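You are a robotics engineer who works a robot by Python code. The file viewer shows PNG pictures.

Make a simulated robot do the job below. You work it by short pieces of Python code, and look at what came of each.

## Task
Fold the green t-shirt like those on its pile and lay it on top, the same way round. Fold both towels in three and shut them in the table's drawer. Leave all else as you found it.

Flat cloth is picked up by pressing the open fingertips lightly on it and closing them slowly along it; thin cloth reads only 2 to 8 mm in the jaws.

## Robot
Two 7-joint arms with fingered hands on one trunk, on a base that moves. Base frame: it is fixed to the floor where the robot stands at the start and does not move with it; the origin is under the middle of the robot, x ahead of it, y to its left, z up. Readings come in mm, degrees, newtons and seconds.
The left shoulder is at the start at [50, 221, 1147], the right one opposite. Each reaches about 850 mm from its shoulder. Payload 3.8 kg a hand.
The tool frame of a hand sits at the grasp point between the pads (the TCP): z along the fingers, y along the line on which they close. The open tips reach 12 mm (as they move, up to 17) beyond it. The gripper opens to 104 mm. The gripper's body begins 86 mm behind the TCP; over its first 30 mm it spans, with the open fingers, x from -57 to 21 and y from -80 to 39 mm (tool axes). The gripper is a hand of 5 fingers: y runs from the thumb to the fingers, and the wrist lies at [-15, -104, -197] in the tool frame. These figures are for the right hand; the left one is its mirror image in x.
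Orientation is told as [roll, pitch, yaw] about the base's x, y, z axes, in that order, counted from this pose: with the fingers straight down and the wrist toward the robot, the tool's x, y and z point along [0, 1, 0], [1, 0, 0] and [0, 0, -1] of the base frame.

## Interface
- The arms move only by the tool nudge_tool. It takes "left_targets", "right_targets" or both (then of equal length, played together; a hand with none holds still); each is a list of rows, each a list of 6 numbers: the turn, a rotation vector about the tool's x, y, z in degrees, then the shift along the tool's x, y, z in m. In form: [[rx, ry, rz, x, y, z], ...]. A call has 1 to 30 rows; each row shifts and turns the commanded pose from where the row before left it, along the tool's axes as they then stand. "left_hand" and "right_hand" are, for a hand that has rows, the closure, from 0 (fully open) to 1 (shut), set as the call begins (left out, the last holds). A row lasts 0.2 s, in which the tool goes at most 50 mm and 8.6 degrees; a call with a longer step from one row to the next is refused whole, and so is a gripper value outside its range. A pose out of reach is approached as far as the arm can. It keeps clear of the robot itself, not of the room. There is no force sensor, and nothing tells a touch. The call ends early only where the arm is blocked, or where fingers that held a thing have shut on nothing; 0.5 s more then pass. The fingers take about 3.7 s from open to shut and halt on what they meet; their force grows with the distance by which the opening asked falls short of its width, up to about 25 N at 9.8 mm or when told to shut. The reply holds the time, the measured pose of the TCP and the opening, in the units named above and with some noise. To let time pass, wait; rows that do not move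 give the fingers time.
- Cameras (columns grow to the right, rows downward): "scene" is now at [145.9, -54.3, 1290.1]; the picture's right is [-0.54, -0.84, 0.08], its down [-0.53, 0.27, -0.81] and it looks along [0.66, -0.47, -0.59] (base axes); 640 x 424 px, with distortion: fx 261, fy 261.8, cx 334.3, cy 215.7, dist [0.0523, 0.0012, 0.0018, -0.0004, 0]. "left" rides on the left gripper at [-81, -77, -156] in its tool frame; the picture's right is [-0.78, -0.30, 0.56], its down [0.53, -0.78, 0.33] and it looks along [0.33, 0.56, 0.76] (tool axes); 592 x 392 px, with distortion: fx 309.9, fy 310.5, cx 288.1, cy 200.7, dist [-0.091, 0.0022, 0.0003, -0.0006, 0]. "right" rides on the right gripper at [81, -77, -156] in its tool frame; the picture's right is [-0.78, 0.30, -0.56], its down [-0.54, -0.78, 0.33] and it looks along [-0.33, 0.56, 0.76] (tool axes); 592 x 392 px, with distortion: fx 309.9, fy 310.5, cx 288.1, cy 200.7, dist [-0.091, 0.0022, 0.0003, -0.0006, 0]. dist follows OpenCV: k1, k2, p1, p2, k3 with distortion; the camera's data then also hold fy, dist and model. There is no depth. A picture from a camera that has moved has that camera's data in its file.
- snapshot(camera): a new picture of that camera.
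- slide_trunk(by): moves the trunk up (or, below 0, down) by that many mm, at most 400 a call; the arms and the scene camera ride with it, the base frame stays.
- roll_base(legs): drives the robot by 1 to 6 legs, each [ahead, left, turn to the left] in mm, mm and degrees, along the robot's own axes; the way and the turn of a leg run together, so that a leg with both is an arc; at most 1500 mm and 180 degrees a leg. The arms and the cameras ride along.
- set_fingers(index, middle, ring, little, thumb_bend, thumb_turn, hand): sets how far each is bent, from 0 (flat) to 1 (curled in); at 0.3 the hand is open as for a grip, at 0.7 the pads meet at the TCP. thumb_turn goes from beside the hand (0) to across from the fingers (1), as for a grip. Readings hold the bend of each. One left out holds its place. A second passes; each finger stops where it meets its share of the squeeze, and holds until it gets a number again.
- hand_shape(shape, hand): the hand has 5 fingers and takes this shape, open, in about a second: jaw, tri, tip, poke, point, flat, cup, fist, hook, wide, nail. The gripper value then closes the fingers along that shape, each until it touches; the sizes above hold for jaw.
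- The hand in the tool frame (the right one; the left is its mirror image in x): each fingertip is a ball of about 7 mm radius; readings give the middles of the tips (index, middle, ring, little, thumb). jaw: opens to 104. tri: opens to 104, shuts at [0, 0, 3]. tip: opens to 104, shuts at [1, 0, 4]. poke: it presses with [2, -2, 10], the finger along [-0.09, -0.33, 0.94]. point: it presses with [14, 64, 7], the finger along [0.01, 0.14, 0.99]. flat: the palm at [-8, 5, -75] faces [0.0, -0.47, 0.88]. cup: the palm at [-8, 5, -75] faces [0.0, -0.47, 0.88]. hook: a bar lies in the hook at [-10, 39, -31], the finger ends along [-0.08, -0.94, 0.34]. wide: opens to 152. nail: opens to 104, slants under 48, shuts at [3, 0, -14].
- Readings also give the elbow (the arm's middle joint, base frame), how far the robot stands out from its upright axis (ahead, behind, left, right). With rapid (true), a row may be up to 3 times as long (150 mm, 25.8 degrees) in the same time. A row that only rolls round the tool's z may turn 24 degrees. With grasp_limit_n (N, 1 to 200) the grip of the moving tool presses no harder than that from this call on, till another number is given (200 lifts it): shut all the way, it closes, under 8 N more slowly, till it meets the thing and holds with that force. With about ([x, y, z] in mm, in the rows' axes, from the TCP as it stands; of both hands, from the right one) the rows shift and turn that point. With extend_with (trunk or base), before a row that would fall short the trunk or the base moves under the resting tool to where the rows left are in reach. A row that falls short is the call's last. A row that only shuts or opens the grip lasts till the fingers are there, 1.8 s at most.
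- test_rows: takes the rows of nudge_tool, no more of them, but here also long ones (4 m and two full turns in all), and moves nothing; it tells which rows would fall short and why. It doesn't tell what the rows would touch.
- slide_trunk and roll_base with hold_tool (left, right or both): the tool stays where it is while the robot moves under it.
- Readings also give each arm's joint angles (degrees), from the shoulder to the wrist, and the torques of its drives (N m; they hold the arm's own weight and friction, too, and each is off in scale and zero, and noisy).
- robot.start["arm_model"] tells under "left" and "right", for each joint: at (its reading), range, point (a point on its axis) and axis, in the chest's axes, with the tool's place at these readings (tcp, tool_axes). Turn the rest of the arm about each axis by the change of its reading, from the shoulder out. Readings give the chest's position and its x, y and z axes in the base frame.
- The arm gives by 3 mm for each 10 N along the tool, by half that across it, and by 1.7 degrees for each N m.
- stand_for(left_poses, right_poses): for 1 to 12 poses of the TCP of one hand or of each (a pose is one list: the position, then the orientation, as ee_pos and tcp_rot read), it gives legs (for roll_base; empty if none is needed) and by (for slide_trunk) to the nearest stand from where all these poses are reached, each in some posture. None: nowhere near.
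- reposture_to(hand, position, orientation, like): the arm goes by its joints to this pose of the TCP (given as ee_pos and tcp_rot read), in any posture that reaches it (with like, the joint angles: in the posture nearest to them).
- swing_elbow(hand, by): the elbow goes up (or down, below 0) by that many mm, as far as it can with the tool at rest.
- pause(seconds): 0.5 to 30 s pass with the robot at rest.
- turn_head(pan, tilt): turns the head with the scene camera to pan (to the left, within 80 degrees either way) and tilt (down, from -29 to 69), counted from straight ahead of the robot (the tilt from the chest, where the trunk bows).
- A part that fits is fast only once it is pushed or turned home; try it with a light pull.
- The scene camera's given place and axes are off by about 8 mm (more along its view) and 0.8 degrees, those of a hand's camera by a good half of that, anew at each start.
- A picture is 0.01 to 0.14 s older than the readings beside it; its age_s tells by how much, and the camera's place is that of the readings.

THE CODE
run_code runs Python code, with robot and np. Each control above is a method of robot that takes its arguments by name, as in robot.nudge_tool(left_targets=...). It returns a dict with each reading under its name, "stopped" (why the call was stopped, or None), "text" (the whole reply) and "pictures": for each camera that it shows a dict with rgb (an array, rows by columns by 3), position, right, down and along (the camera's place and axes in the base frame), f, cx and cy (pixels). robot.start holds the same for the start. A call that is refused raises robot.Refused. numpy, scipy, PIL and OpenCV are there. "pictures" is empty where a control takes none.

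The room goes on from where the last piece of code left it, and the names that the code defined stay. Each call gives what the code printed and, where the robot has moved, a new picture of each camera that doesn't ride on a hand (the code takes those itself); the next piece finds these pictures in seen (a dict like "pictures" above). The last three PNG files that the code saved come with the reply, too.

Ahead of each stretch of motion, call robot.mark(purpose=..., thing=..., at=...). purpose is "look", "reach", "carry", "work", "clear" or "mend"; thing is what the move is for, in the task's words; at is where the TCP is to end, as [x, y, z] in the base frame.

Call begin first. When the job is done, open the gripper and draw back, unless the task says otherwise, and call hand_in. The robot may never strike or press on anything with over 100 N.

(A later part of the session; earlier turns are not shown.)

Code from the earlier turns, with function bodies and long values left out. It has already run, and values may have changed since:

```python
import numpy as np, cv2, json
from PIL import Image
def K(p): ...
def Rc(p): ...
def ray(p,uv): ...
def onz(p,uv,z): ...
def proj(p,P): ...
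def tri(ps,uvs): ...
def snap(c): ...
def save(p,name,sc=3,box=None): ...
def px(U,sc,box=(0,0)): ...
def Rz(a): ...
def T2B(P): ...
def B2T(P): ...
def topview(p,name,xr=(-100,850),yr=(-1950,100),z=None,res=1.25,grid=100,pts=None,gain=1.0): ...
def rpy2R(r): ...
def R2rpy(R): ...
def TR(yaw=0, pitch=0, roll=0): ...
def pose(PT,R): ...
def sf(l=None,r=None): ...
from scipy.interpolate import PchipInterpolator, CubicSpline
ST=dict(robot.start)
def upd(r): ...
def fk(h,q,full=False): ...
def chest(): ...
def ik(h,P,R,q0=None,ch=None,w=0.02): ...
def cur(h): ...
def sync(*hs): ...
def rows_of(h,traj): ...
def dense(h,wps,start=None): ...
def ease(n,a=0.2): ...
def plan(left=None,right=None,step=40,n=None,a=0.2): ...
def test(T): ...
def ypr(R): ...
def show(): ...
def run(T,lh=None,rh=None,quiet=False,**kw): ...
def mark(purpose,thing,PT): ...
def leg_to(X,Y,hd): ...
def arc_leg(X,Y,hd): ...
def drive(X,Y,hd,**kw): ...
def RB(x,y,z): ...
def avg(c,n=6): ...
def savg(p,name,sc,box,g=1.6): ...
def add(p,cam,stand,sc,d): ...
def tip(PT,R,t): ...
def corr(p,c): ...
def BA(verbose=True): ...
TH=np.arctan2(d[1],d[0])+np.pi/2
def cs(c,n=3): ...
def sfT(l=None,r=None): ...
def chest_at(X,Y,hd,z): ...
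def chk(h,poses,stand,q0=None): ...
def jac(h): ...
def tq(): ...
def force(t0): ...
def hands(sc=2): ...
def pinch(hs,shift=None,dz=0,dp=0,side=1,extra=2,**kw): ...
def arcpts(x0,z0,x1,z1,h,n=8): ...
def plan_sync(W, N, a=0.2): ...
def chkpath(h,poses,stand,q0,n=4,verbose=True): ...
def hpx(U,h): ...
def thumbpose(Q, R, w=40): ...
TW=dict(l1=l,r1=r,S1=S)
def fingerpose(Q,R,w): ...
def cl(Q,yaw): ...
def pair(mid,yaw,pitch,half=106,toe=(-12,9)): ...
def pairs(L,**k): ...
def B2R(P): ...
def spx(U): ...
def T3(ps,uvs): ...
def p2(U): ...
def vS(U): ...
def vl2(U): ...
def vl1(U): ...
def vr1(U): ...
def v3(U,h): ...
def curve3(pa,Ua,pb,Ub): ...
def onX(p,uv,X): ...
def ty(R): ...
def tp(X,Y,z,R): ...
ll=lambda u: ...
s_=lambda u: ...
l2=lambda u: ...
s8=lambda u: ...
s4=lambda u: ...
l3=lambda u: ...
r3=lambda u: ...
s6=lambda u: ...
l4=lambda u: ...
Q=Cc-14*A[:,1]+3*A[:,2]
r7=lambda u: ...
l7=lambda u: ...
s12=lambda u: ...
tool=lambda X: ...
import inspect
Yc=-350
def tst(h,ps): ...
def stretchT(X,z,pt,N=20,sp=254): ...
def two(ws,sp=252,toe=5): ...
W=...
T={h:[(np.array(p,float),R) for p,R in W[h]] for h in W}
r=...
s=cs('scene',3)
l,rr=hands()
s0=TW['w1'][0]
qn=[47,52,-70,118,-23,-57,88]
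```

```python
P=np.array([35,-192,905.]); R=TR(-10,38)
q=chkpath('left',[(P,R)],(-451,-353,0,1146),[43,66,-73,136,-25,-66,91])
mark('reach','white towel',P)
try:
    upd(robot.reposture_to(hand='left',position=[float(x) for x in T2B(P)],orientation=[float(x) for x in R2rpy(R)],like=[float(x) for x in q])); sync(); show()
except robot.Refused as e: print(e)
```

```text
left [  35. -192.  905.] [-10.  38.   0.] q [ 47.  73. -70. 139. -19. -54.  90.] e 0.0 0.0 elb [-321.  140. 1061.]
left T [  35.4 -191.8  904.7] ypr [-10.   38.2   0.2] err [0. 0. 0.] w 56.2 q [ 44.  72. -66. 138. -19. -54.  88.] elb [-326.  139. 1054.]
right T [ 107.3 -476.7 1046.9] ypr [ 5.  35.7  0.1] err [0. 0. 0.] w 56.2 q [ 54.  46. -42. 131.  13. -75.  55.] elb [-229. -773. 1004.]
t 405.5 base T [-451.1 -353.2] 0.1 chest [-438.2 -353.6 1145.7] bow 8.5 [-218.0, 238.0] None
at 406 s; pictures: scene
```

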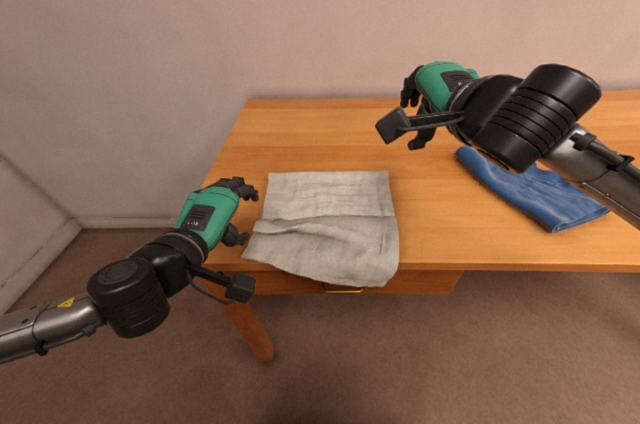

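```python
RL=TR(-10,38); RR=TR(3,65)
WL=[fingerpose((28,-192,865),RL,56),fingerpose((24,-192,824),RL,56)]
WR=[((10,-455,905),TR(4,52)),thumbpose((-52,-436,780),TR(3,62),90),thumbpose((-48,-436,730),RR,90)]
T=plan(left=WL,right=WR,step=32)
r=test(T); print(len(T['left']))
for P,R in T['right']: 
    A=Rz(-TH)@R; print(P.round(0),(P+A@[0,-52.5,3]).round(0),(P+A@[0,52.5,4]).round(0))
for P,R in T['left'][::3]: 
    A=Rz(-TH)@R; print(P.round(0),(P+A@[0,-35.5,3]).round(0),(P+A@[0,35.5,4]).round(0))
chkpath('right',WR+[thumbpose((-4,-436,728),RR,90),thumbpose((-44,-436,785),TR(3,58),5)],(-451,-353,0,1146),ST['right_joint angles'])
```

```text
every row is in reach
left fingertips at the last pose, as now bent (base frame): [[719.0, -184.0, 824.0], [727.0, -170.0, 824.0], [734.0, -155.0, 828.0], [736.0, -138.0, 839.0], [672.0, -152.0, 781.0]]
right fingertips at the last pose, as now bent (base frame): [[614.0, -392.0, 809.0], [609.0, -408.0, 809.0], [601.0, -424.0, 811.0], [588.0, -436.0, 819.0], [583.0, -389.0, 745.0]]
11
[  99. -476. 1037.] [  59. -479. 1003.] [ 143. -472. 1065.]
[  84. -474. 1017.] [  45. -477.  981.] [ 127. -470. 1047.]
[  64. -470.  989.] [  27. -473.  952.] [ 105. -467. 1022.]
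[  45. -466.  962.] [  11. -468.  922.] [  85. -463.  997.]
[  27. -461.  934.] [  -5. -463.  892.] [  65. -458.  971.]
[  10. -455.  906.] [ -20. -457.  862.] [  46. -453.  944.]
[  -9. -447.  877.] [ -36. -448.  832.] [  24. -445.  918.]
[ -26. -437.  848.] [ -50. -439.  802.] [   4. -436.  892.]
[ -30. -435.  817.] [ -51. -436.  769.] [  -2. -433.  862.]
[ -29. -435.  792.] [ -50. -436.  744.] [  -3. -434.  838.]
[ -29. -435.  779.] [ -48. -436.  730.] [  -3. -434.  825.]
[  32. -191.  901.] [   6. -187.  877.] [  62. -197.  920.]
[  10. -188.  875.] [ -16. -183.  851.] [  39. -193.  894.]
[  -3. -187.  843.] [ -28. -182.  819.] [  27. -192.  861.]
[  -6. -187.  810.] [ -32. -182.  786.] [  24. -192.  829.]
right [  10. -455.  905.] [ 4. 52. -0.] q [ 28.  54. -66. 136. -50. -69.  89.] e 0.1 0.0 elb [-321. -794.  962.]
right [ -30.  -434.8  827.8] [ 3. 62. -0.] q [ 21.  46. -77. 120. -81. -75. 105.] e 0.0 0.0 elb [-342. -764.  923.]
right [ -28.6 -435.   778.8] [ 3. 65. -0.] q [ 21.  41. -80. 107. -88. -77. 115.] e 0.0 0.0 elb [-341. -745.  909.]
right [  15.4 -435.   776.8] [ 3. 65. -0.] q [ 25.  39. -77. 102. -85. -73. 116.] e 0.0 0.0 elb [-323. -735.  907.]
right [ -41.2 -435.9  795.1] [ 3. 58. -0.] q [ 20.  45. -78. 118. -79. -75. 107.] e 0.0 0.0 elb [-348. -761.  920.]
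at 406 s; pictures: scene
```

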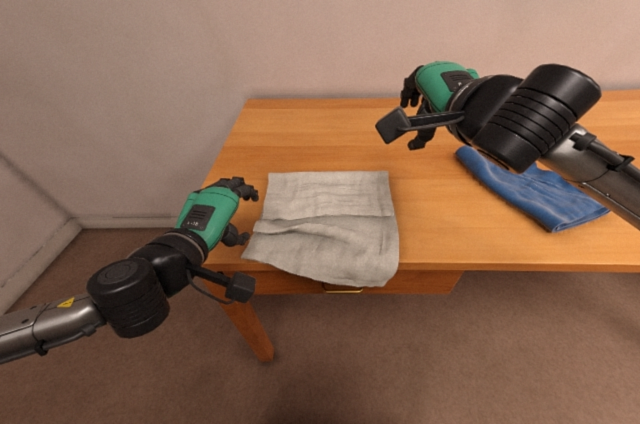

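```python
mark('reach','white towel',T['right'][-1][0])
r=run(T,rh=1-90/104)
s=cs('scene',3); savg(s,'s.png',3,(150,150,500,380),1.2)
l,rr=hands()
Image.fromarray(np.hstack([l['rgb'],rr['rgb']])).save('lr.png')
print({k:ST[k] for k in ST if 'tip' in k})
```

```text
left T [  -6.7 -186.6  805.5] ypr [-9.9 37.6  0. ] err [-0.8  0.1  0.2] w 56.2 q [ 31.  70. -72. 132. -43. -54. 102.] elb [-345.  133. 1025.]
right T [ -28.4 -435.6  778.8] ypr [ 3.7 65.2 -0.4] err [ 0.2 -0.6 -0. ] w 89.7 q [ 14.  40. -72. 108. -92. -72. 115.] elb [-364. -742.  901.]
t 408.2 base T [-451.1 -353.2] 0.1 chest [-437.6 -353.5 1145.1] bow 8.6 [-218.0, 238.0] None
{'left_fingertips': [[-6.3, 34.7, 3.8], [11.3, 35.4, 4.3], [26.8, 36.1, 0.4], [43.1, 37.5, -11.8], [-0.4, -36.1, 3.4]], 'right_fingertips': [[6.9, 52.8, 4.0], [-10.9, 51.8, 4.2], [-27.2, 51.3, 0.3], [-41.8, 48.8, -15.2], [-0.8, -53.0, 2.7]]}
at 408 s; pictures: scene, s.png, h.png, lr.png
```

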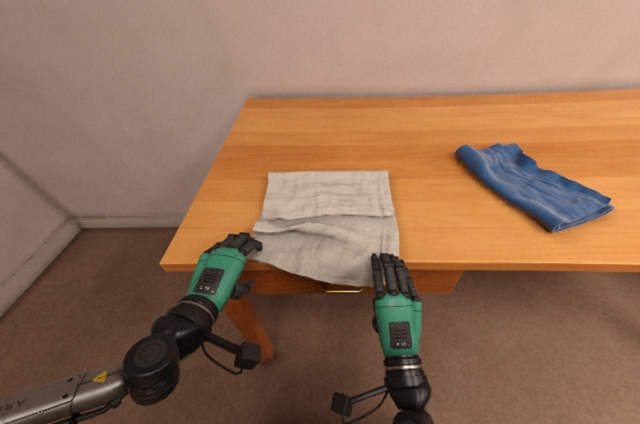

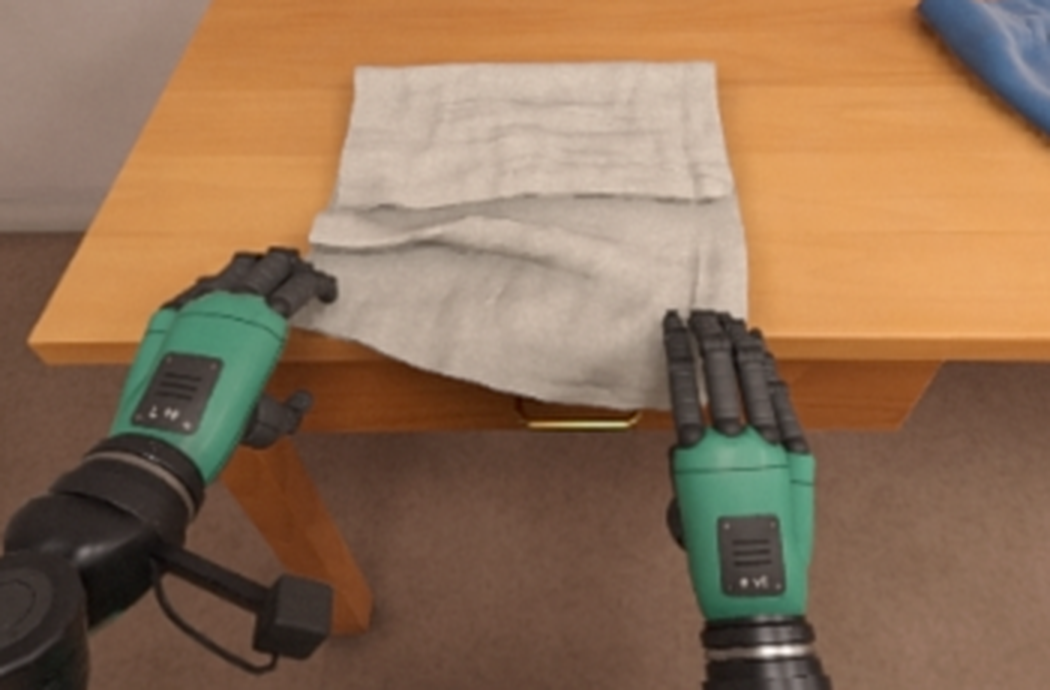

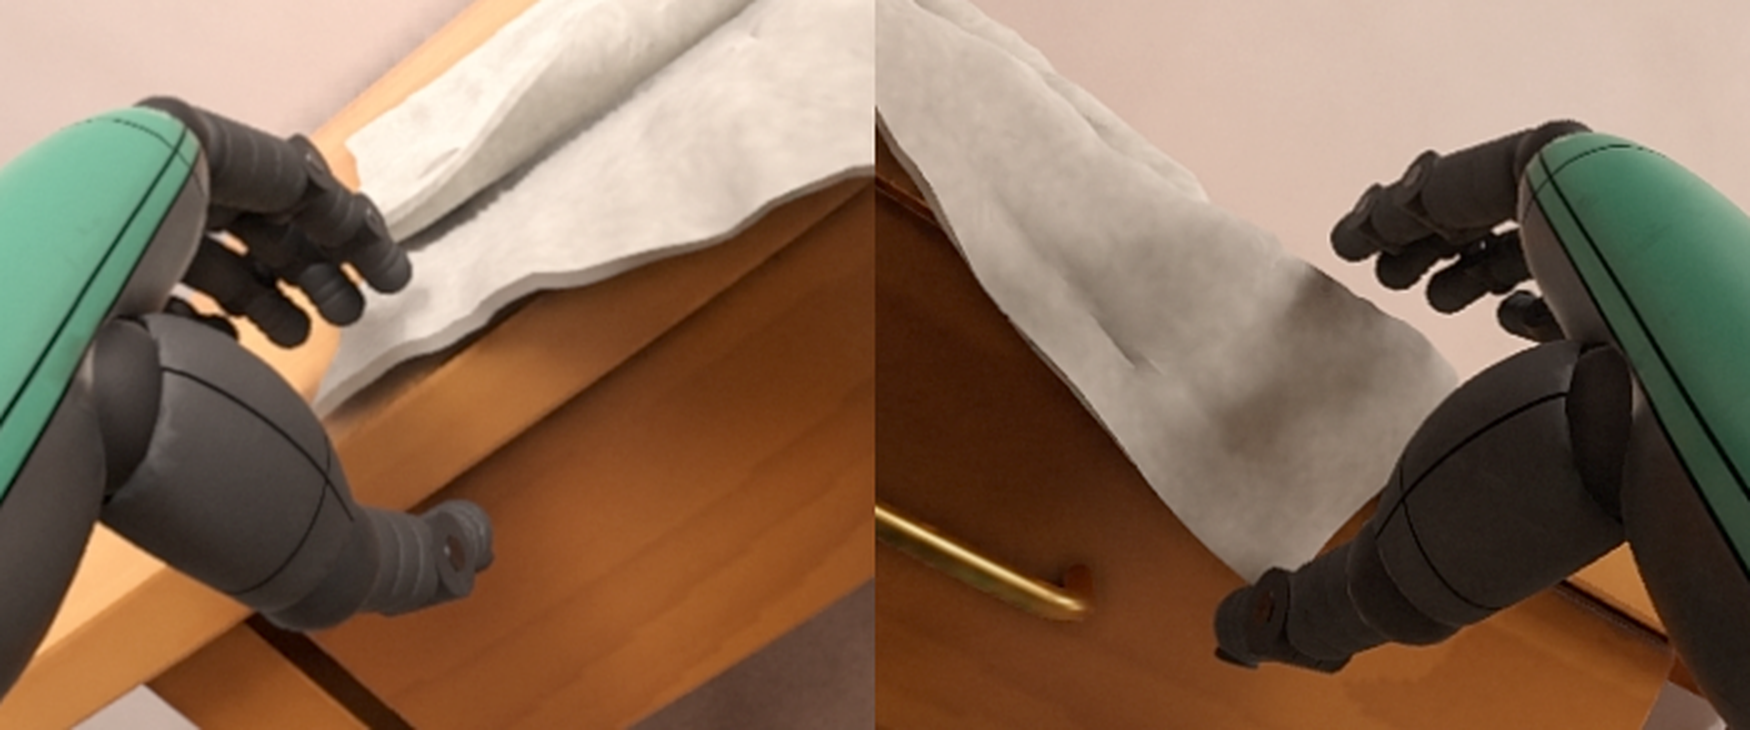

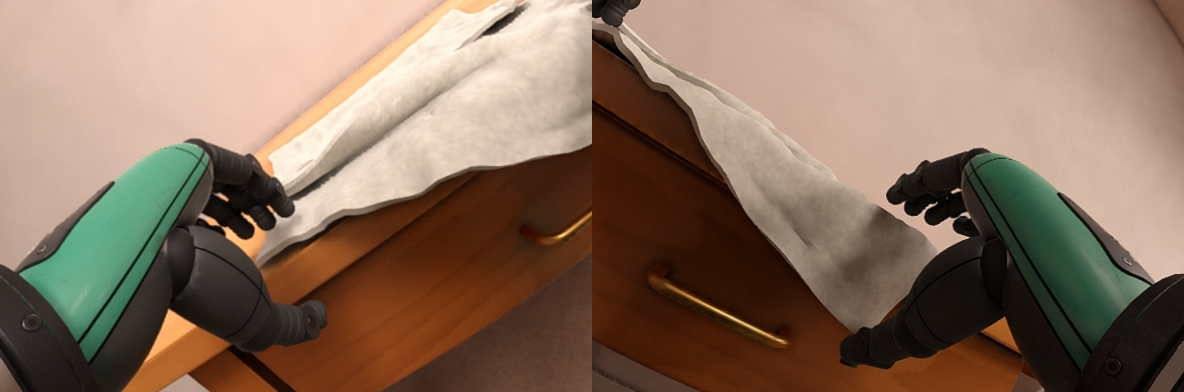

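```python
TW['w3']=(s,l,rr)
s2=TW['w2'][0]
curve3(rr,np.array([(264,332),(240,314),(215,285),(190,254),(165,228),(135,180)],float),s2,[(386,285.5),(383.5,286.5),(372,287),(360,287.3),(345,285.5),(328,283.5),(310,278),(290,272)])
savg(rr,'a.png',4,(30,200,330,392),2.0); savg(l,'b.png',4,(440,150,592,300),2.0); savg(s2,'c.png',10,(310,270,380,300),1.6)
print('left corner',T3([l,s2],[(256,267),(241,257.5)]))
print(B2T(onz(l,np.array([(256,267),(300,236),(345,212)],float),807)).round(0))
```

```text
[ -17. -448.  733.] 14 0.2
[ -19. -427.  737.] 33 0.1
[ -25. -402.  746.] 55 0.2
[ -26. -381.  754.] 75 0.3
[ -27. -362.  760.] 94 0.1
[ -30. -335.  773.] 121 0.1
left corner (array([  11.5, -158.6,  805.3]), [0.5, 0.5])
[[   7. -160.  807.]
 [   5. -197.  807.]
 [  -7. -230.  807.]]
at 408 s; pictures: a.png, b.png, c.png
```

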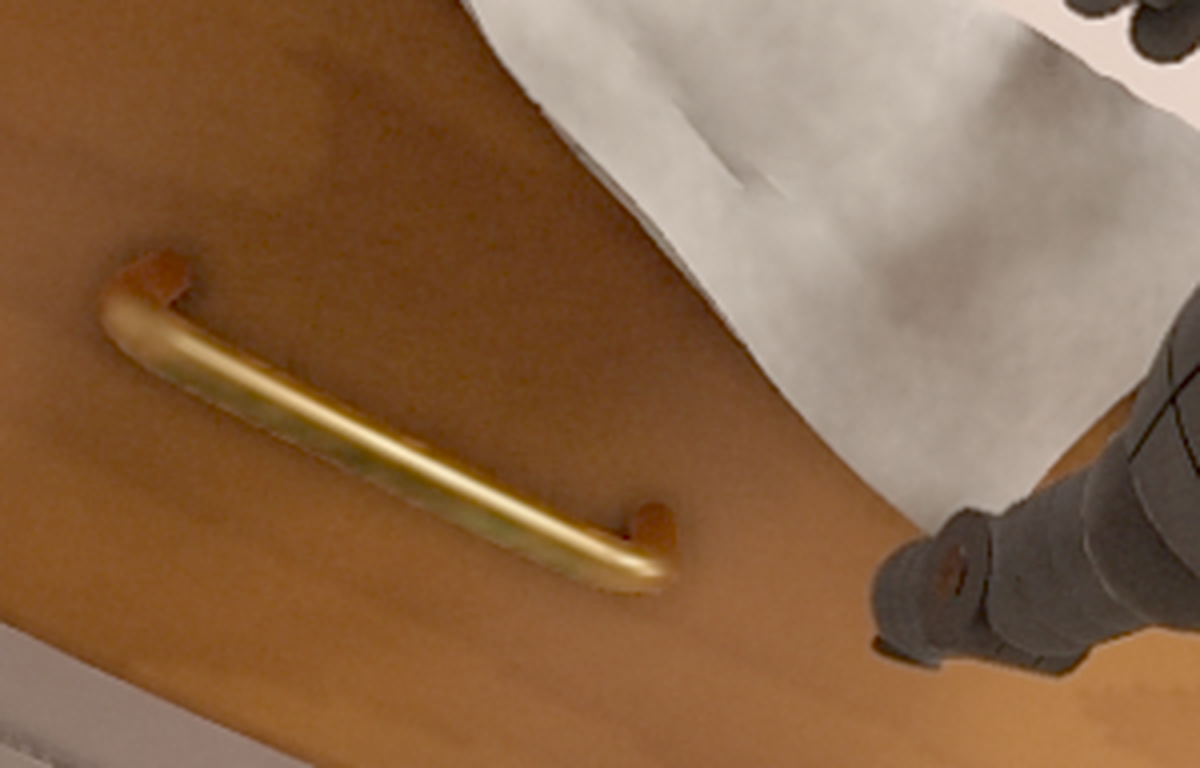

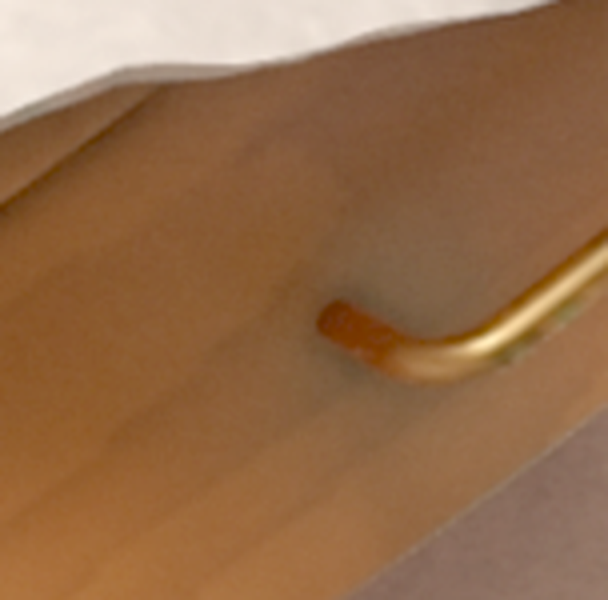

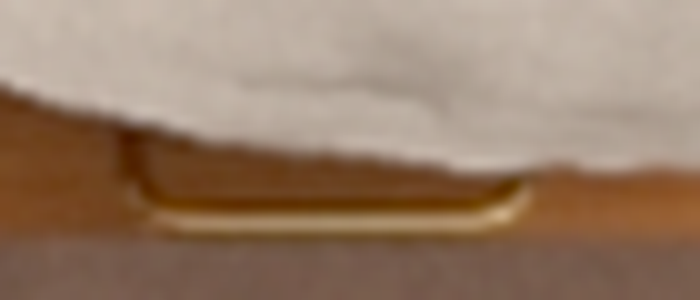

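```python
print('post L',T3([l,rr],[(523.5,229),(72,267)]))
RL=TR(-10,38); RR=TR(3,65)
T1=plan_sync({'left':[fingerpose((25,-195,810),RL,56)],'right':[thumbpose((-40,-429,720),RR,104),thumbpose((-6,-428,720),RR,104)]},5)
mark('reach','white towel',(-40,-428,800))
r=run(T1,rh=0,quiet=True)
Q=np.array([(-6,720),(-9,733),(-20,749),(-36,769),(-49,787)],float)
sq=np.r_[0,np.cumsum(np.linalg.norm(np.diff(Q,axis=0),axis=1))]; f=PchipInterpolator(sq,Q)
N=12; T2={'left':[],'right':[]}
for i,u in enumerate(ease(N,0.15)):
    u=min(u,1); q=f(u*sq[-1]); w=max(42,104-5.6*(i+1))
    T2['right'].append(thumbpose((q[0],-428,q[1]),TR(3,65-5*u),w))
    T2['left'].append(fingerpose((25-22*u,-195+1*u,810),RL,56))
r=run(T2,rh=1-42/104)
s=cs('scene',3); savg(s,'s.png',3,(150,150,500,380),1.2)
l,rr=hands()
Image.fromarray(np.hstack([l['rgb'],rr['rgb']])).save('lr.png')
print({k:ST[k] for k in ST if 'tip' in k})
```

```text
post L (array([  13.2, -324.6,  704. ]), [1.7, 1.7])
Traceback (most recent call last):
  File "code171", line 3, in <module>
    T1=plan_sync({'left':[fingerpose((25,-195,810),RL,56)],'right':[thumbpose((-40,-429,720),RR,104),thumbpose((-6,-428,720),RR,104)]},5)
  File "code20", line 17, in plan_sync
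    d=np.max([[max(np.linalg.norm(Ps[i+1]-Ps[i]),5.5*np.degrees(Rot.from_matrix(Rs[i].T@Rs[i+1]).magnitude()),1e-3) for i in range(len(Ps)-1)] for Ps,Rs in T.values()],0)
ValueError: setting an array element with a sequence. The requested array has an inhomogeneous shape after 1 dimensions. The detected shape was (2,) + inhomogeneous part.
at 408 s; pictures: none, as the robot has not moved
```

```python
T1=plan_sync({'left':[fingerpose((25,-194,819),RL,56),fingerpose((25,-195,810),RL,56)],'right':[thumbpose((-40,-429,720),RR,104),thumbpose((-6,-428,720),RR,104)]},5)
mark('reach','white towel',(-40,-428,800))
r=run(T1,rh=0,quiet=True)
Q=np.array([(-6,720),(-9,733),(-20,749),(-36,769),(-49,787)],float)
sq=np.r_[0,np.cumsum(np.linalg.norm(np.diff(Q,axis=0),axis=1))]; f=PchipInterpolator(sq,Q)
N=12; T2={'left':[],'right':[]}
for i,u in enumerate(ease(N,0.15)):
    u=min(u,1); q=f(u*sq[-1]); w=max(42,104-5.6*(i+1))
    T2['right'].append(thumbpose((q[0],-428,q[1]),TR(3,65-5*u),w))
    T2['left'].append(fingerpose((25-22*u,-195+1*u,810),RL,56))
if not r['stopped']: r=run(T2,rh=1-42/104)
s=cs('scene',3); savg(s,'s.png',3,(150,150,500,380),1.2)
l,rr=hands()
Image.fromarray(np.hstack([l['rgb'],rr['rgb']])).save('lr.png')
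print({k:ST[k] for k in ST if 'tip' in k})
```

```text
left T [ -27.7 -188.6  793.1] ypr [-10.   37.8   0.1] err [-0.7  0.1  1.8] w 56.2 q [ 27.  70. -73. 132. -48. -56. 104.] elb [-352.  133. 1022.]
right T [ -37.  -428.7  812.9] ypr [ 3.3 60.3 -0. ] err [ 0.4 -1.3 -0.3] w 42.6 q [ 13.  43. -70. 119. -84. -70. 104.] elb [-369. -754.  909.]
t 412.4 base T [-451.  -353.2] 0.1 chest [-437.9 -353.5 1145.1] bow 8.6 [-218.0, 238.0] None
{'left_fingertips': [[-5.5, 35.2, 4.6], [11.2, 34.7, 3.4], [26.8, 36.1, 0.4], [43.1, 37.5, -11.8], [-0.4, -36.1, 3.4]], 'right_fingertips': [[6.0, 27.2, 3.9], [-10.7, 28.5, 3.2], [-27.1, 27.1, -0.3], [-42.5, 30.0, -12.9], [-0.2, -28.9, 3.1]]}
at 413 s; pictures: scene, s.png, h.png, lr.png
```

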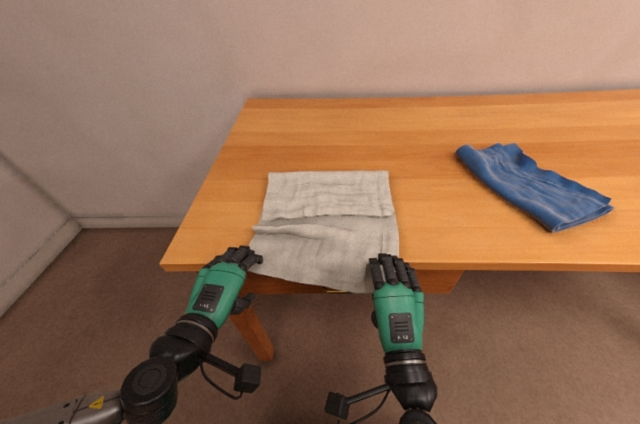

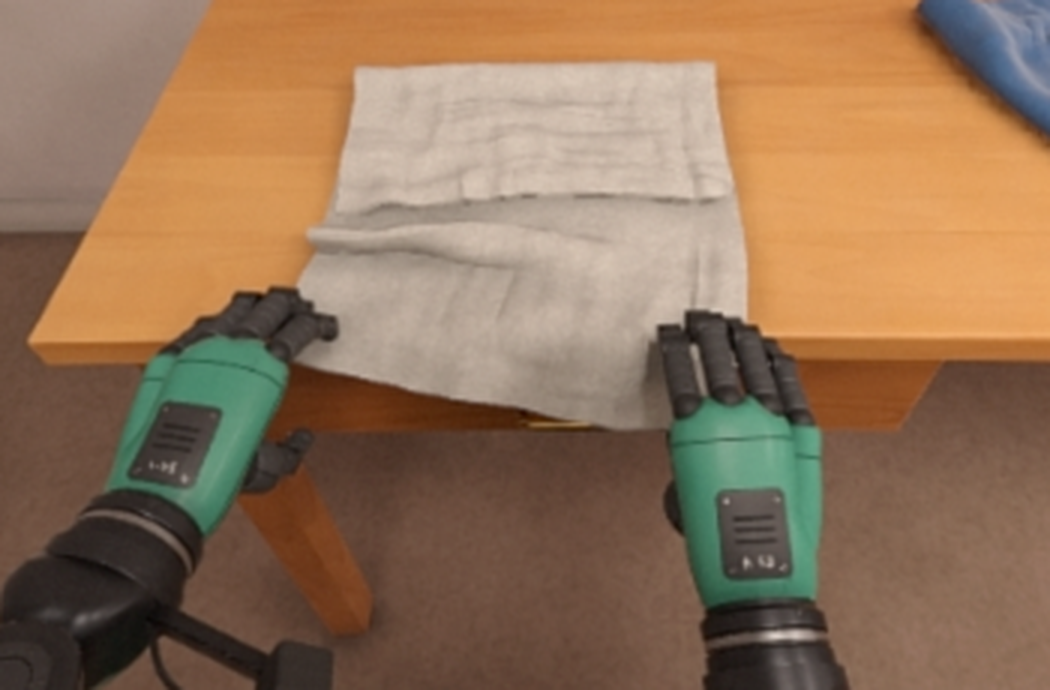

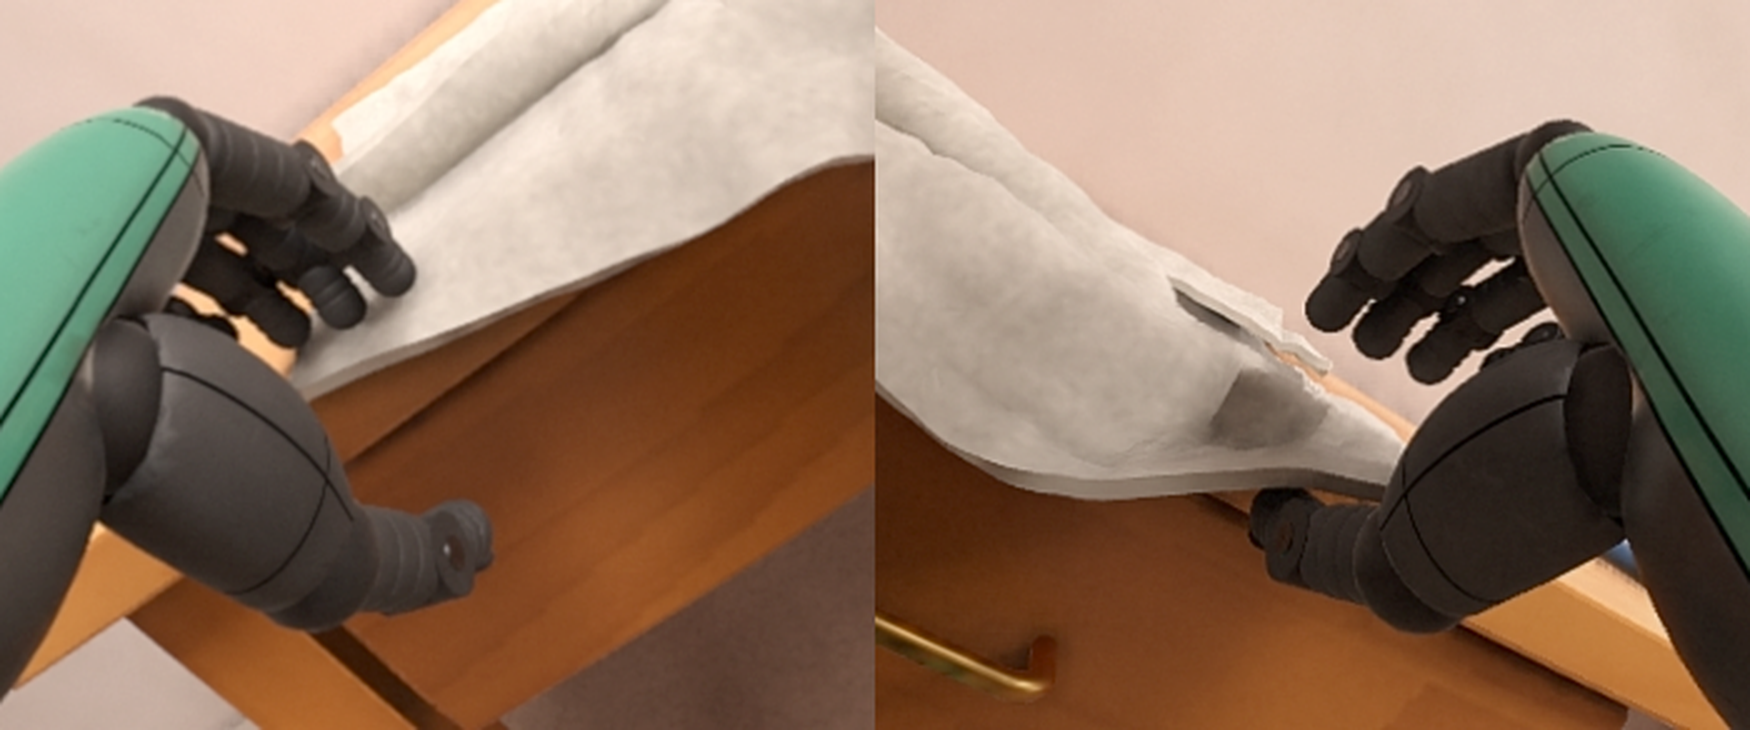

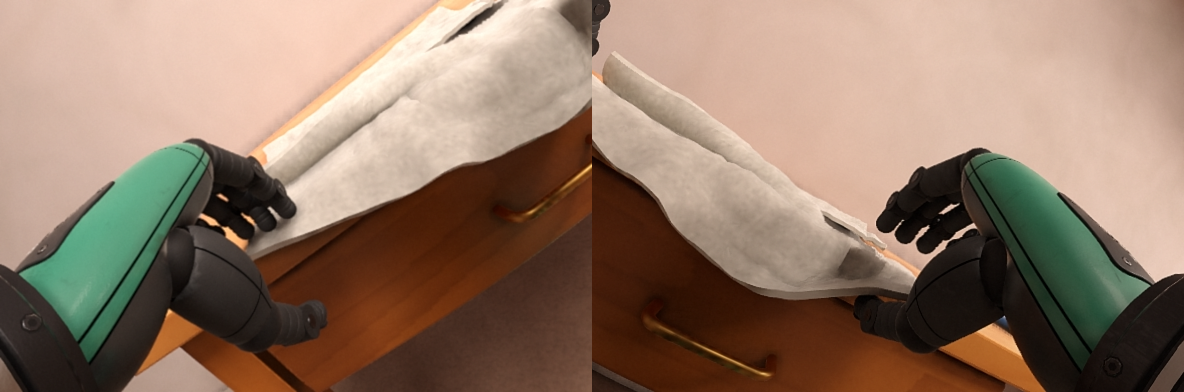

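```python
T={'left':[],'right':[]}
for i in range(11):
    wl=max(0,56-5.6*(i+1)); wr=max(0,42.6-5.6*(i+1))
    k=np.clip((i-6)/4,0,1)
    T['left'].append(fingerpose((3-5*k,-194,810+2.5*k),RL,max(wl,-1)))
    T['right'].append(thumbpose((-48,-428,789),TR(3,60),wr))
mark('reach','white towel',T['right'][-1][0])
r=run(T,lh=1,rh=1)
s=cs('scene',3); savg(s,'s.png',3,(150,150,500,380),1.2)
l,rr=hands()
print({k:ST[k] for k in ST if 'tip' in k})
```

```text
left T [ -11.2 -192.8  812.4] ypr [-9.9 37.7 -0. ] err [-0.9 -0.2  1.4] w 0.0 q [ 32.  70. -73. 133. -42. -55. 101.] elb [-342.  133. 1026.]
right T [ -46.7 -429.   796.6] ypr [ 3.3 60.3 -0. ] err [ 0.1 -1.  -0.4] w 0.0 q [ 12.  42. -71. 116. -86. -71. 107.] elb [-374. -752.  907.]
t 415.2 base T [-451.  -353.2] 0.1 chest [-438.1 -353.5 1145.4] bow 8.5 [-218.0, 238.0] None
{'left_fingertips': [[-6.9, 5.7, 4.6], [12.7, 5.0, 5.7], [26.3, -1.1, 1.0], [43.4, 2.6, -11.8], [0.1, -10.6, 4.4]], 'right_fingertips': [[5.3, 3.4, 4.8], [-8.3, 3.9, 6.6], [-26.6, 0.5, 0.7], [-42.8, 2.5, -11.9], [0.8, -11.5, 4.1]]}
at 416 s; pictures: scene, s.png, h.png
```

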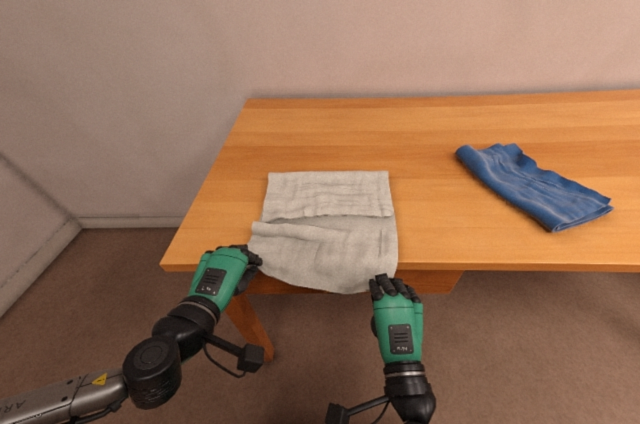

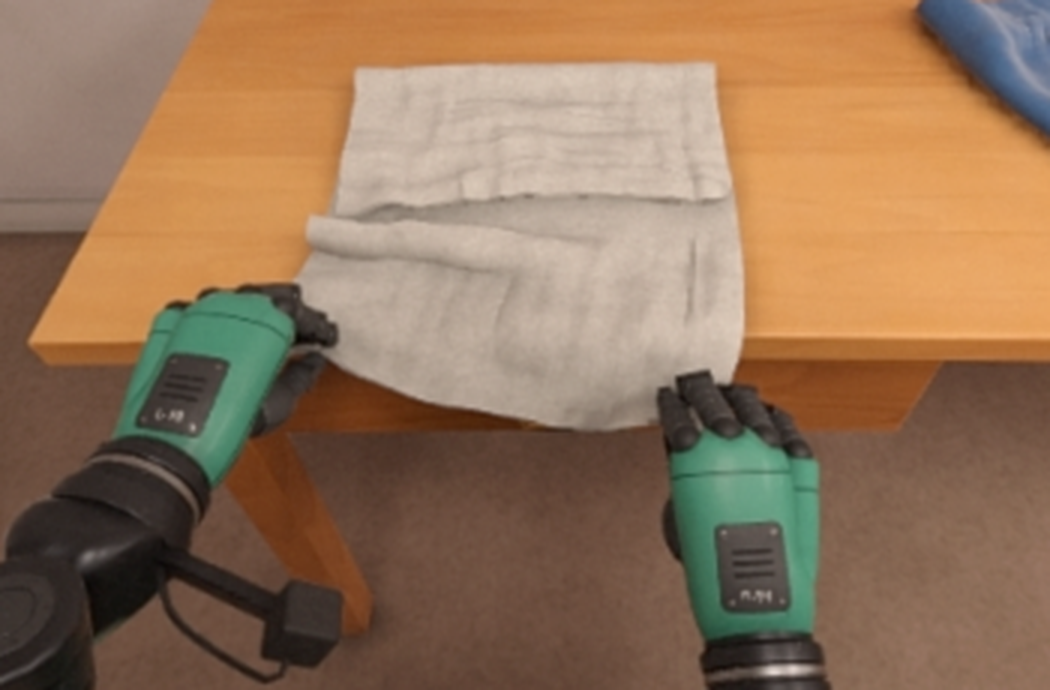

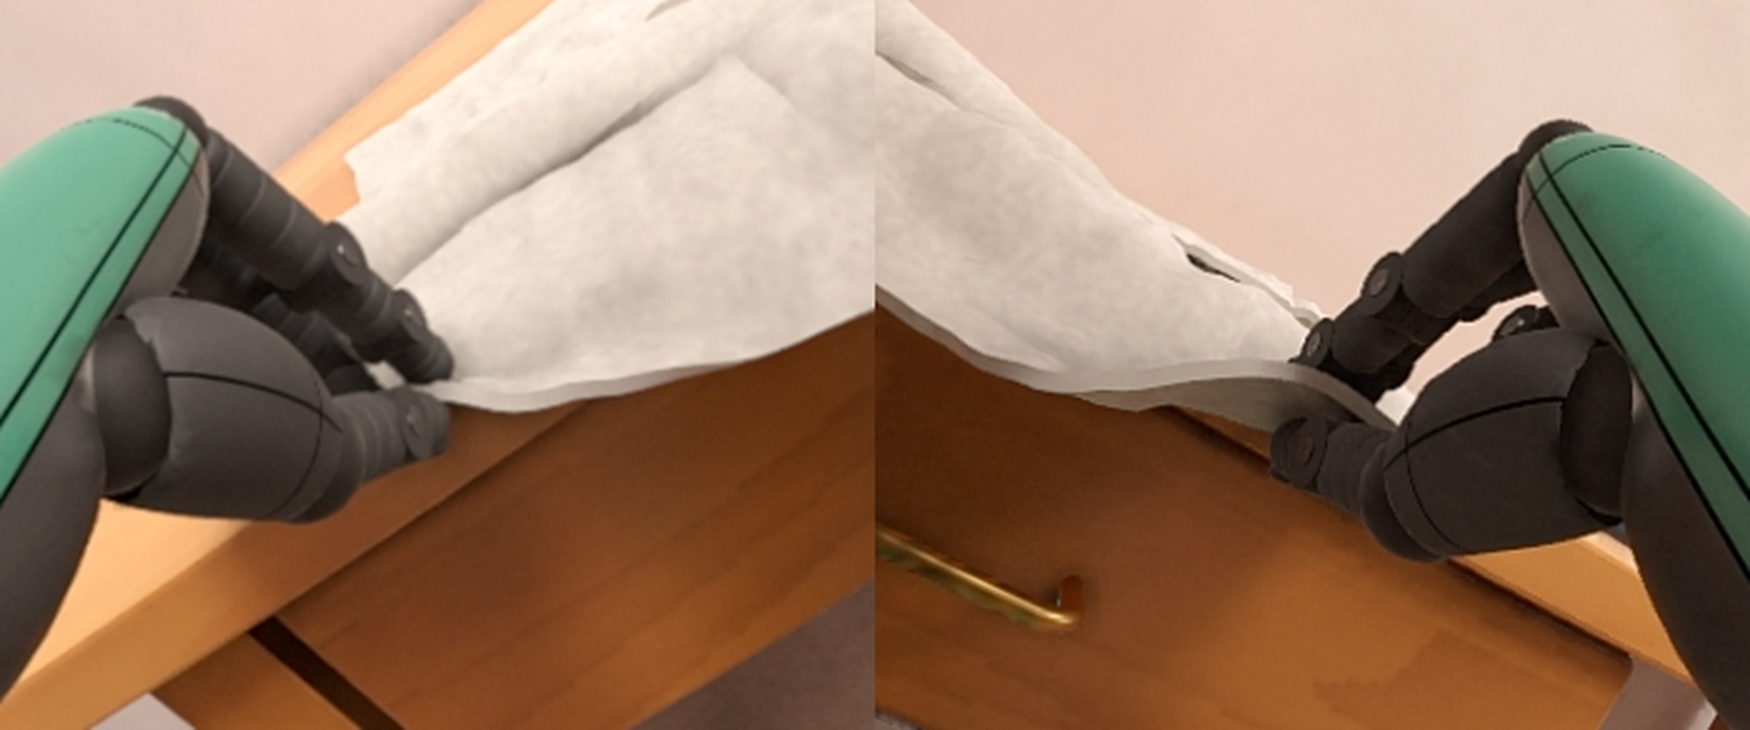

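```python
def foldT(pe,Xe=(236,228),ze=860):
    WL=[((-22,-203,862),TR(-7,50)),((20,-209,935),TR(-5,40)),((110,-210,968),TR(-5,18)),((192,-210,928),TR(-5,-4)),((Xe[0],-210,ze),TR(-5,pe))]
    WR=[((-34,-445,858),TR(4,55)),((22,-457,930),TR(5,42)),((110,-459,960),TR(5,18)),((187,-459,923),TR(5,-4)),((Xe[1],-459,ze),TR(5,pe))]
    return plan_sync({'left':WL,'right':WR},24,0.15)
for pe in(-20,-16,-12):
    T=foldT(pe); r=robot.test_rows(**{h+'_targets':rows_of(h,T[h]) for h in T}); print(pe,r['text'][:200].split('\n')[0:2])
for h in T:
    rr_=np.array(rows_of(h,T[h])); print(h,np.linalg.norm(rr_[:,3:],axis=1).max(),np.linalg.norm(rr_[:,:3],axis=1).max())
```

```text
-20 ['left hand would fall short: row 7 (row 7: joint 4 at its end (1 is at the shoulder); short by 13.0 mm and 1.0 degrees; another posture of the arm reaches the last pose; with extend_with the robot look']
-16 ['left hand would fall short: row 7 (row 7: joint 4 at its end (1 is at the shoulder); short by 12.0 mm and 1.0 degrees; another posture of the arm reaches the last pose; with extend_with the robot look']
-12 ['left hand would fall short: row 7 (row 7: joint 4 at its end (1 is at the shoulder); short by 12.0 mm and 1.0 degrees; another posture of the arm reaches the last pose; with extend_with the robot look']
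left 0.024329022232571242 4.245759879121673
right 0.025672964565544947 4.245759879121676
at 416 s; pictures: scene
```

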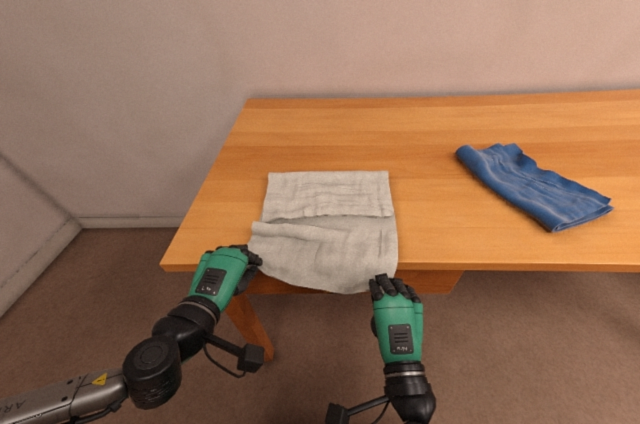

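```python
def foldT(pe,Xe=(236,228),ze=860):
    WL=[((2,-203,862),TR(-7,36)),((42,-209,940),TR(-5,22)),((115,-210,972),TR(-5,8)),((192,-210,930),TR(-5,-8)),((Xe[0],-210,ze),TR(-5,pe))]
    WR=[((-20,-445,858),TR(4,50)),((36,-457,932),TR(5,28)),((113,-459,962),TR(5,9)),((187,-459,924),TR(5,-8)),((Xe[1],-459,ze),TR(5,pe))]
    return plan_sync({'left':WL,'right':WR},24,0.15)
for pe in(-22,-18,-14):
    T=foldT(pe); r=robot.test_rows(**{h+'_targets':rows_of(h,T[h]) for h in T}); print(pe,r['text'][:200].split('\n')[0:2])
```

```text
-22 ['every row is in reach', 'left fingertips at the last pose, as now bent (base frame): [[918.0, -273.0, 853.0], [924.0, -254.0, 854.0], [928.0, -241.0, 859.0], [941.0, -229.0, 870.0], [910.0, -262.0, 859.0']
-18 ['every row is in reach', 'left fingertips at the last pose, as now bent (base frame): [[918.0, -273.0, 854.0], [924.0, -254.0, 855.0], [928.0, -241.0, 859.0], [940.0, -229.0, 871.0], [910.0, -262.0, 859.0']
-14 ['every row is in reach', 'left fingertips at the last pose, as now bent (base frame): [[919.0, -273.0, 854.0], [924.0, -254.0, 855.0], [928.0, -241.0, 859.0], [939.0, -229.0, 871.0], [910.0, -262.0, 858.0']
at 416 s; pictures: scene
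```

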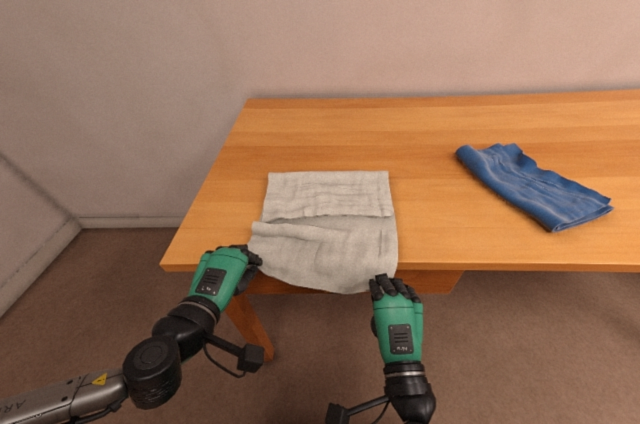

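```python
T=foldT(-17,Xe=(228,220),ze=868)
mark('work','white towel',T['right'][-1][0])
r=run(T)
s=cs('scene',3); savg(s,'s.png',4,(200,130,450,290),1.2)
l,rr=hands()
Image.fromarray(np.hstack([l['rgb'],rr['rgb']])).save('lr.png')
print({k:ST[k] for k in ST if 'tip' in k})
```

```text
left T [ 227.7 -210.6  867.8] ypr [ -5.2 -17.3   0. ] err [-0.3 -0.6 -0.2] w 0.0 q [ 81.  16. -61.  47.  54. -77.  20.] elb [-120.  -76. 1069.]
right T [ 220.7 -458.8  868.2] ypr [  5.  -16.7  -0.2] err [0.7 0.2 0.2] w 0.0 q [ 75.  10. -45.  50.  38. -83.  21.] elb [-123. -602. 1041.]
t 421.3 base T [-451.  -353.2] 0.1 chest [-437.5 -353.3 1145.7] bow 8.6 [-218.0, 238.0] None
{'left_fingertips': [[-6.6, 6.0, 5.3], [14.0, 4.8, 4.8], [26.3, -1.1, 1.0], [43.4, 2.6, -11.8], [0.7, -2.6, 2.4]], 'right_fingertips': [[5.3, 3.4, 4.8], [-8.2, 2.7, 4.9], [-26.6, 0.5, 0.7], [-42.8, 2.5, -11.9], [0.8, -11.5, 4.1]]}
at 421 s; pictures: scene, s.png, h.png, lr.png
```

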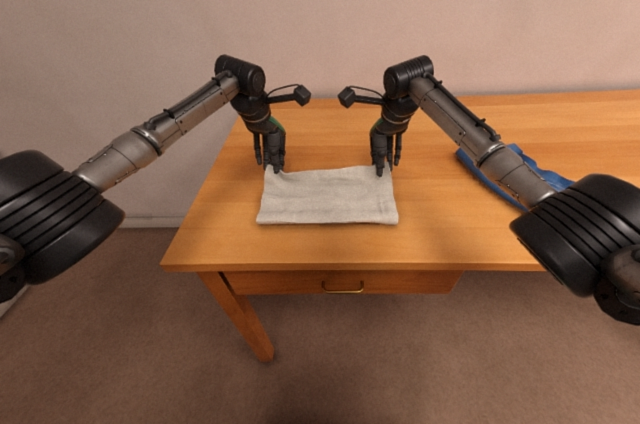

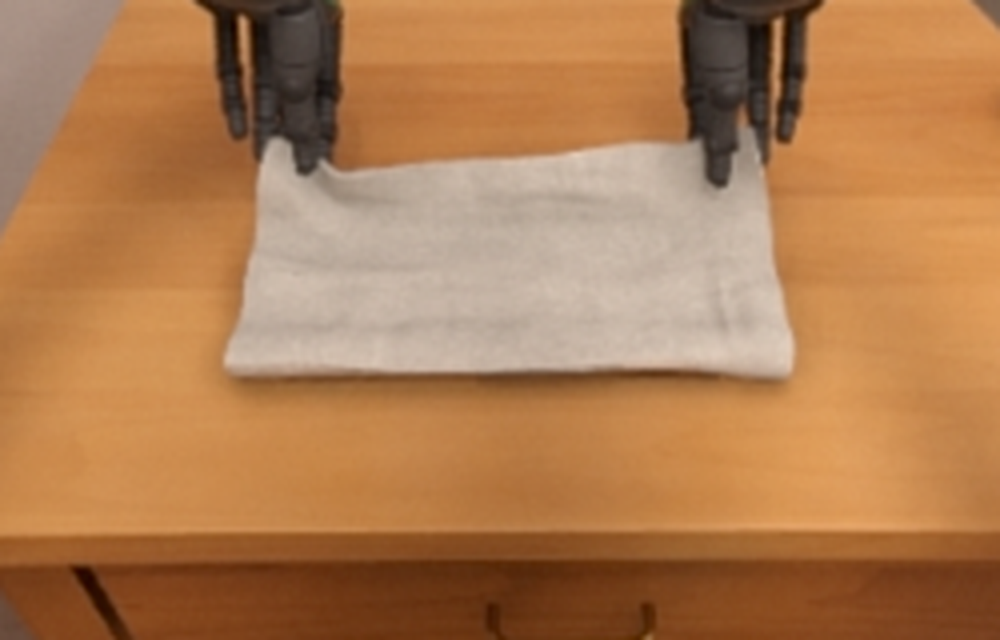

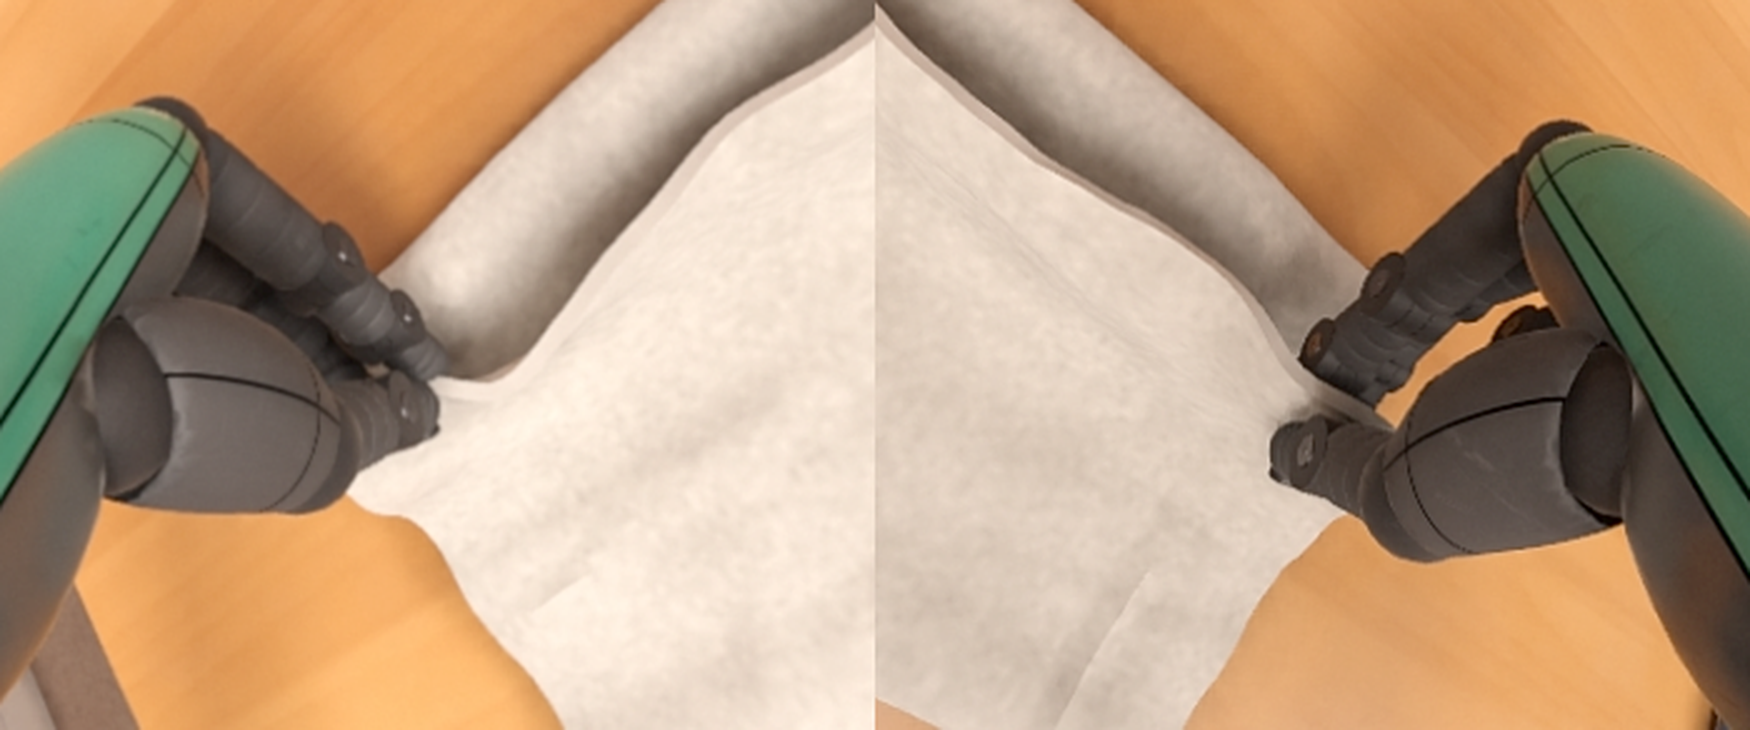

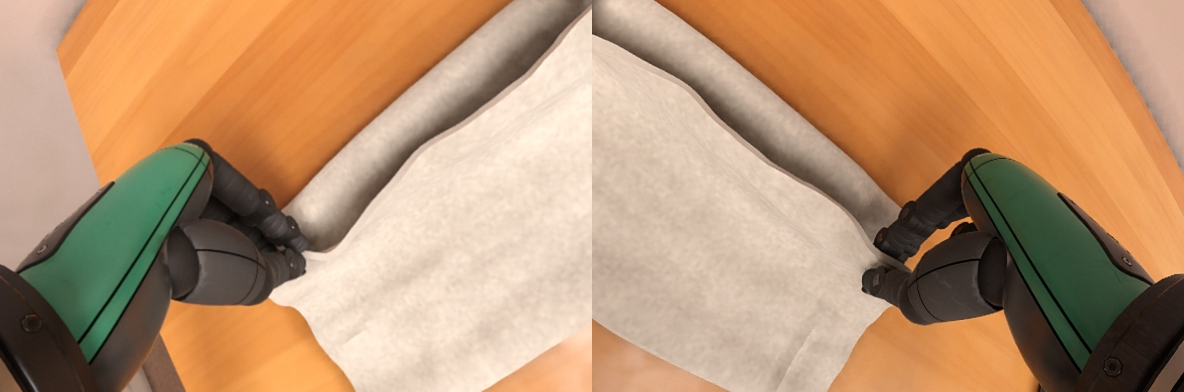

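```python
print('near fold',B2T(onz(s,np.array([(257,223.5),(330,223),(397,224)],float),809)).round(0))
print('far fold L',B2T(onz(l,np.array([(283,210),(380,113),(490,18)],float),817)).round(0))
print('far fold R',B2T(onz(rr,np.array([(308,209),(200,114),(70,12)],float),817)).round(0))
print('near fold hand',B2T(onz(l,np.array([(490,391),(591,328)],float),820)).round(0),B2T(onz(rr,np.array([(0,318),(120,390)],float),820)).round(0))
curve3(l,np.array([(360,218),(415,152),(470,118),(530,72),(585,15)],float),s,[(276,166),(284,173),(310,170),(340,168),(360,165.5),(376,165)])
curve3(rr,np.array([(265,228),(240,198),(190,172),(130,118),(60,65)],float),s,[(276,166),(284,173),(310,170),(340,168),(360,165.5),(376,165)])
```

```text
near fold [[ 100. -174.  809.]
 [ 100. -340.  809.]
 [  96. -492.  809.]]
far fold L [[ 272. -204.  817.]
 [ 281. -308.  817.]
 [ 282. -405.  817.]]
far fold R [[ 275. -470.  817.]
 [ 278. -358.  817.]
 [ 274. -249.  817.]]
near fold hand [[  94. -254.  820.]
 [  96. -323.  820.]] [[ 101. -344.  820.]
 [  99. -426.  820.]]
[ 222. -258.  862.] 45 0.0
[ 233. -304.  859.] 82 0.3
[ 228. -336.  865.] 107 0.2
[ 226. -370.  869.] 134 0.1
[ 229. -408.  872.] 164 0.1
[ 225. -429.  876.] 181 0.3
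[ 232. -409.  871.] 164 0.3
[ 226. -378.  870.] 140 0.3
[ 231. -336.  863.] 107 0.0
[ 230. -291.  860.] 72 0.1
at 421 s; pictures: none, as the robot has not moved
```

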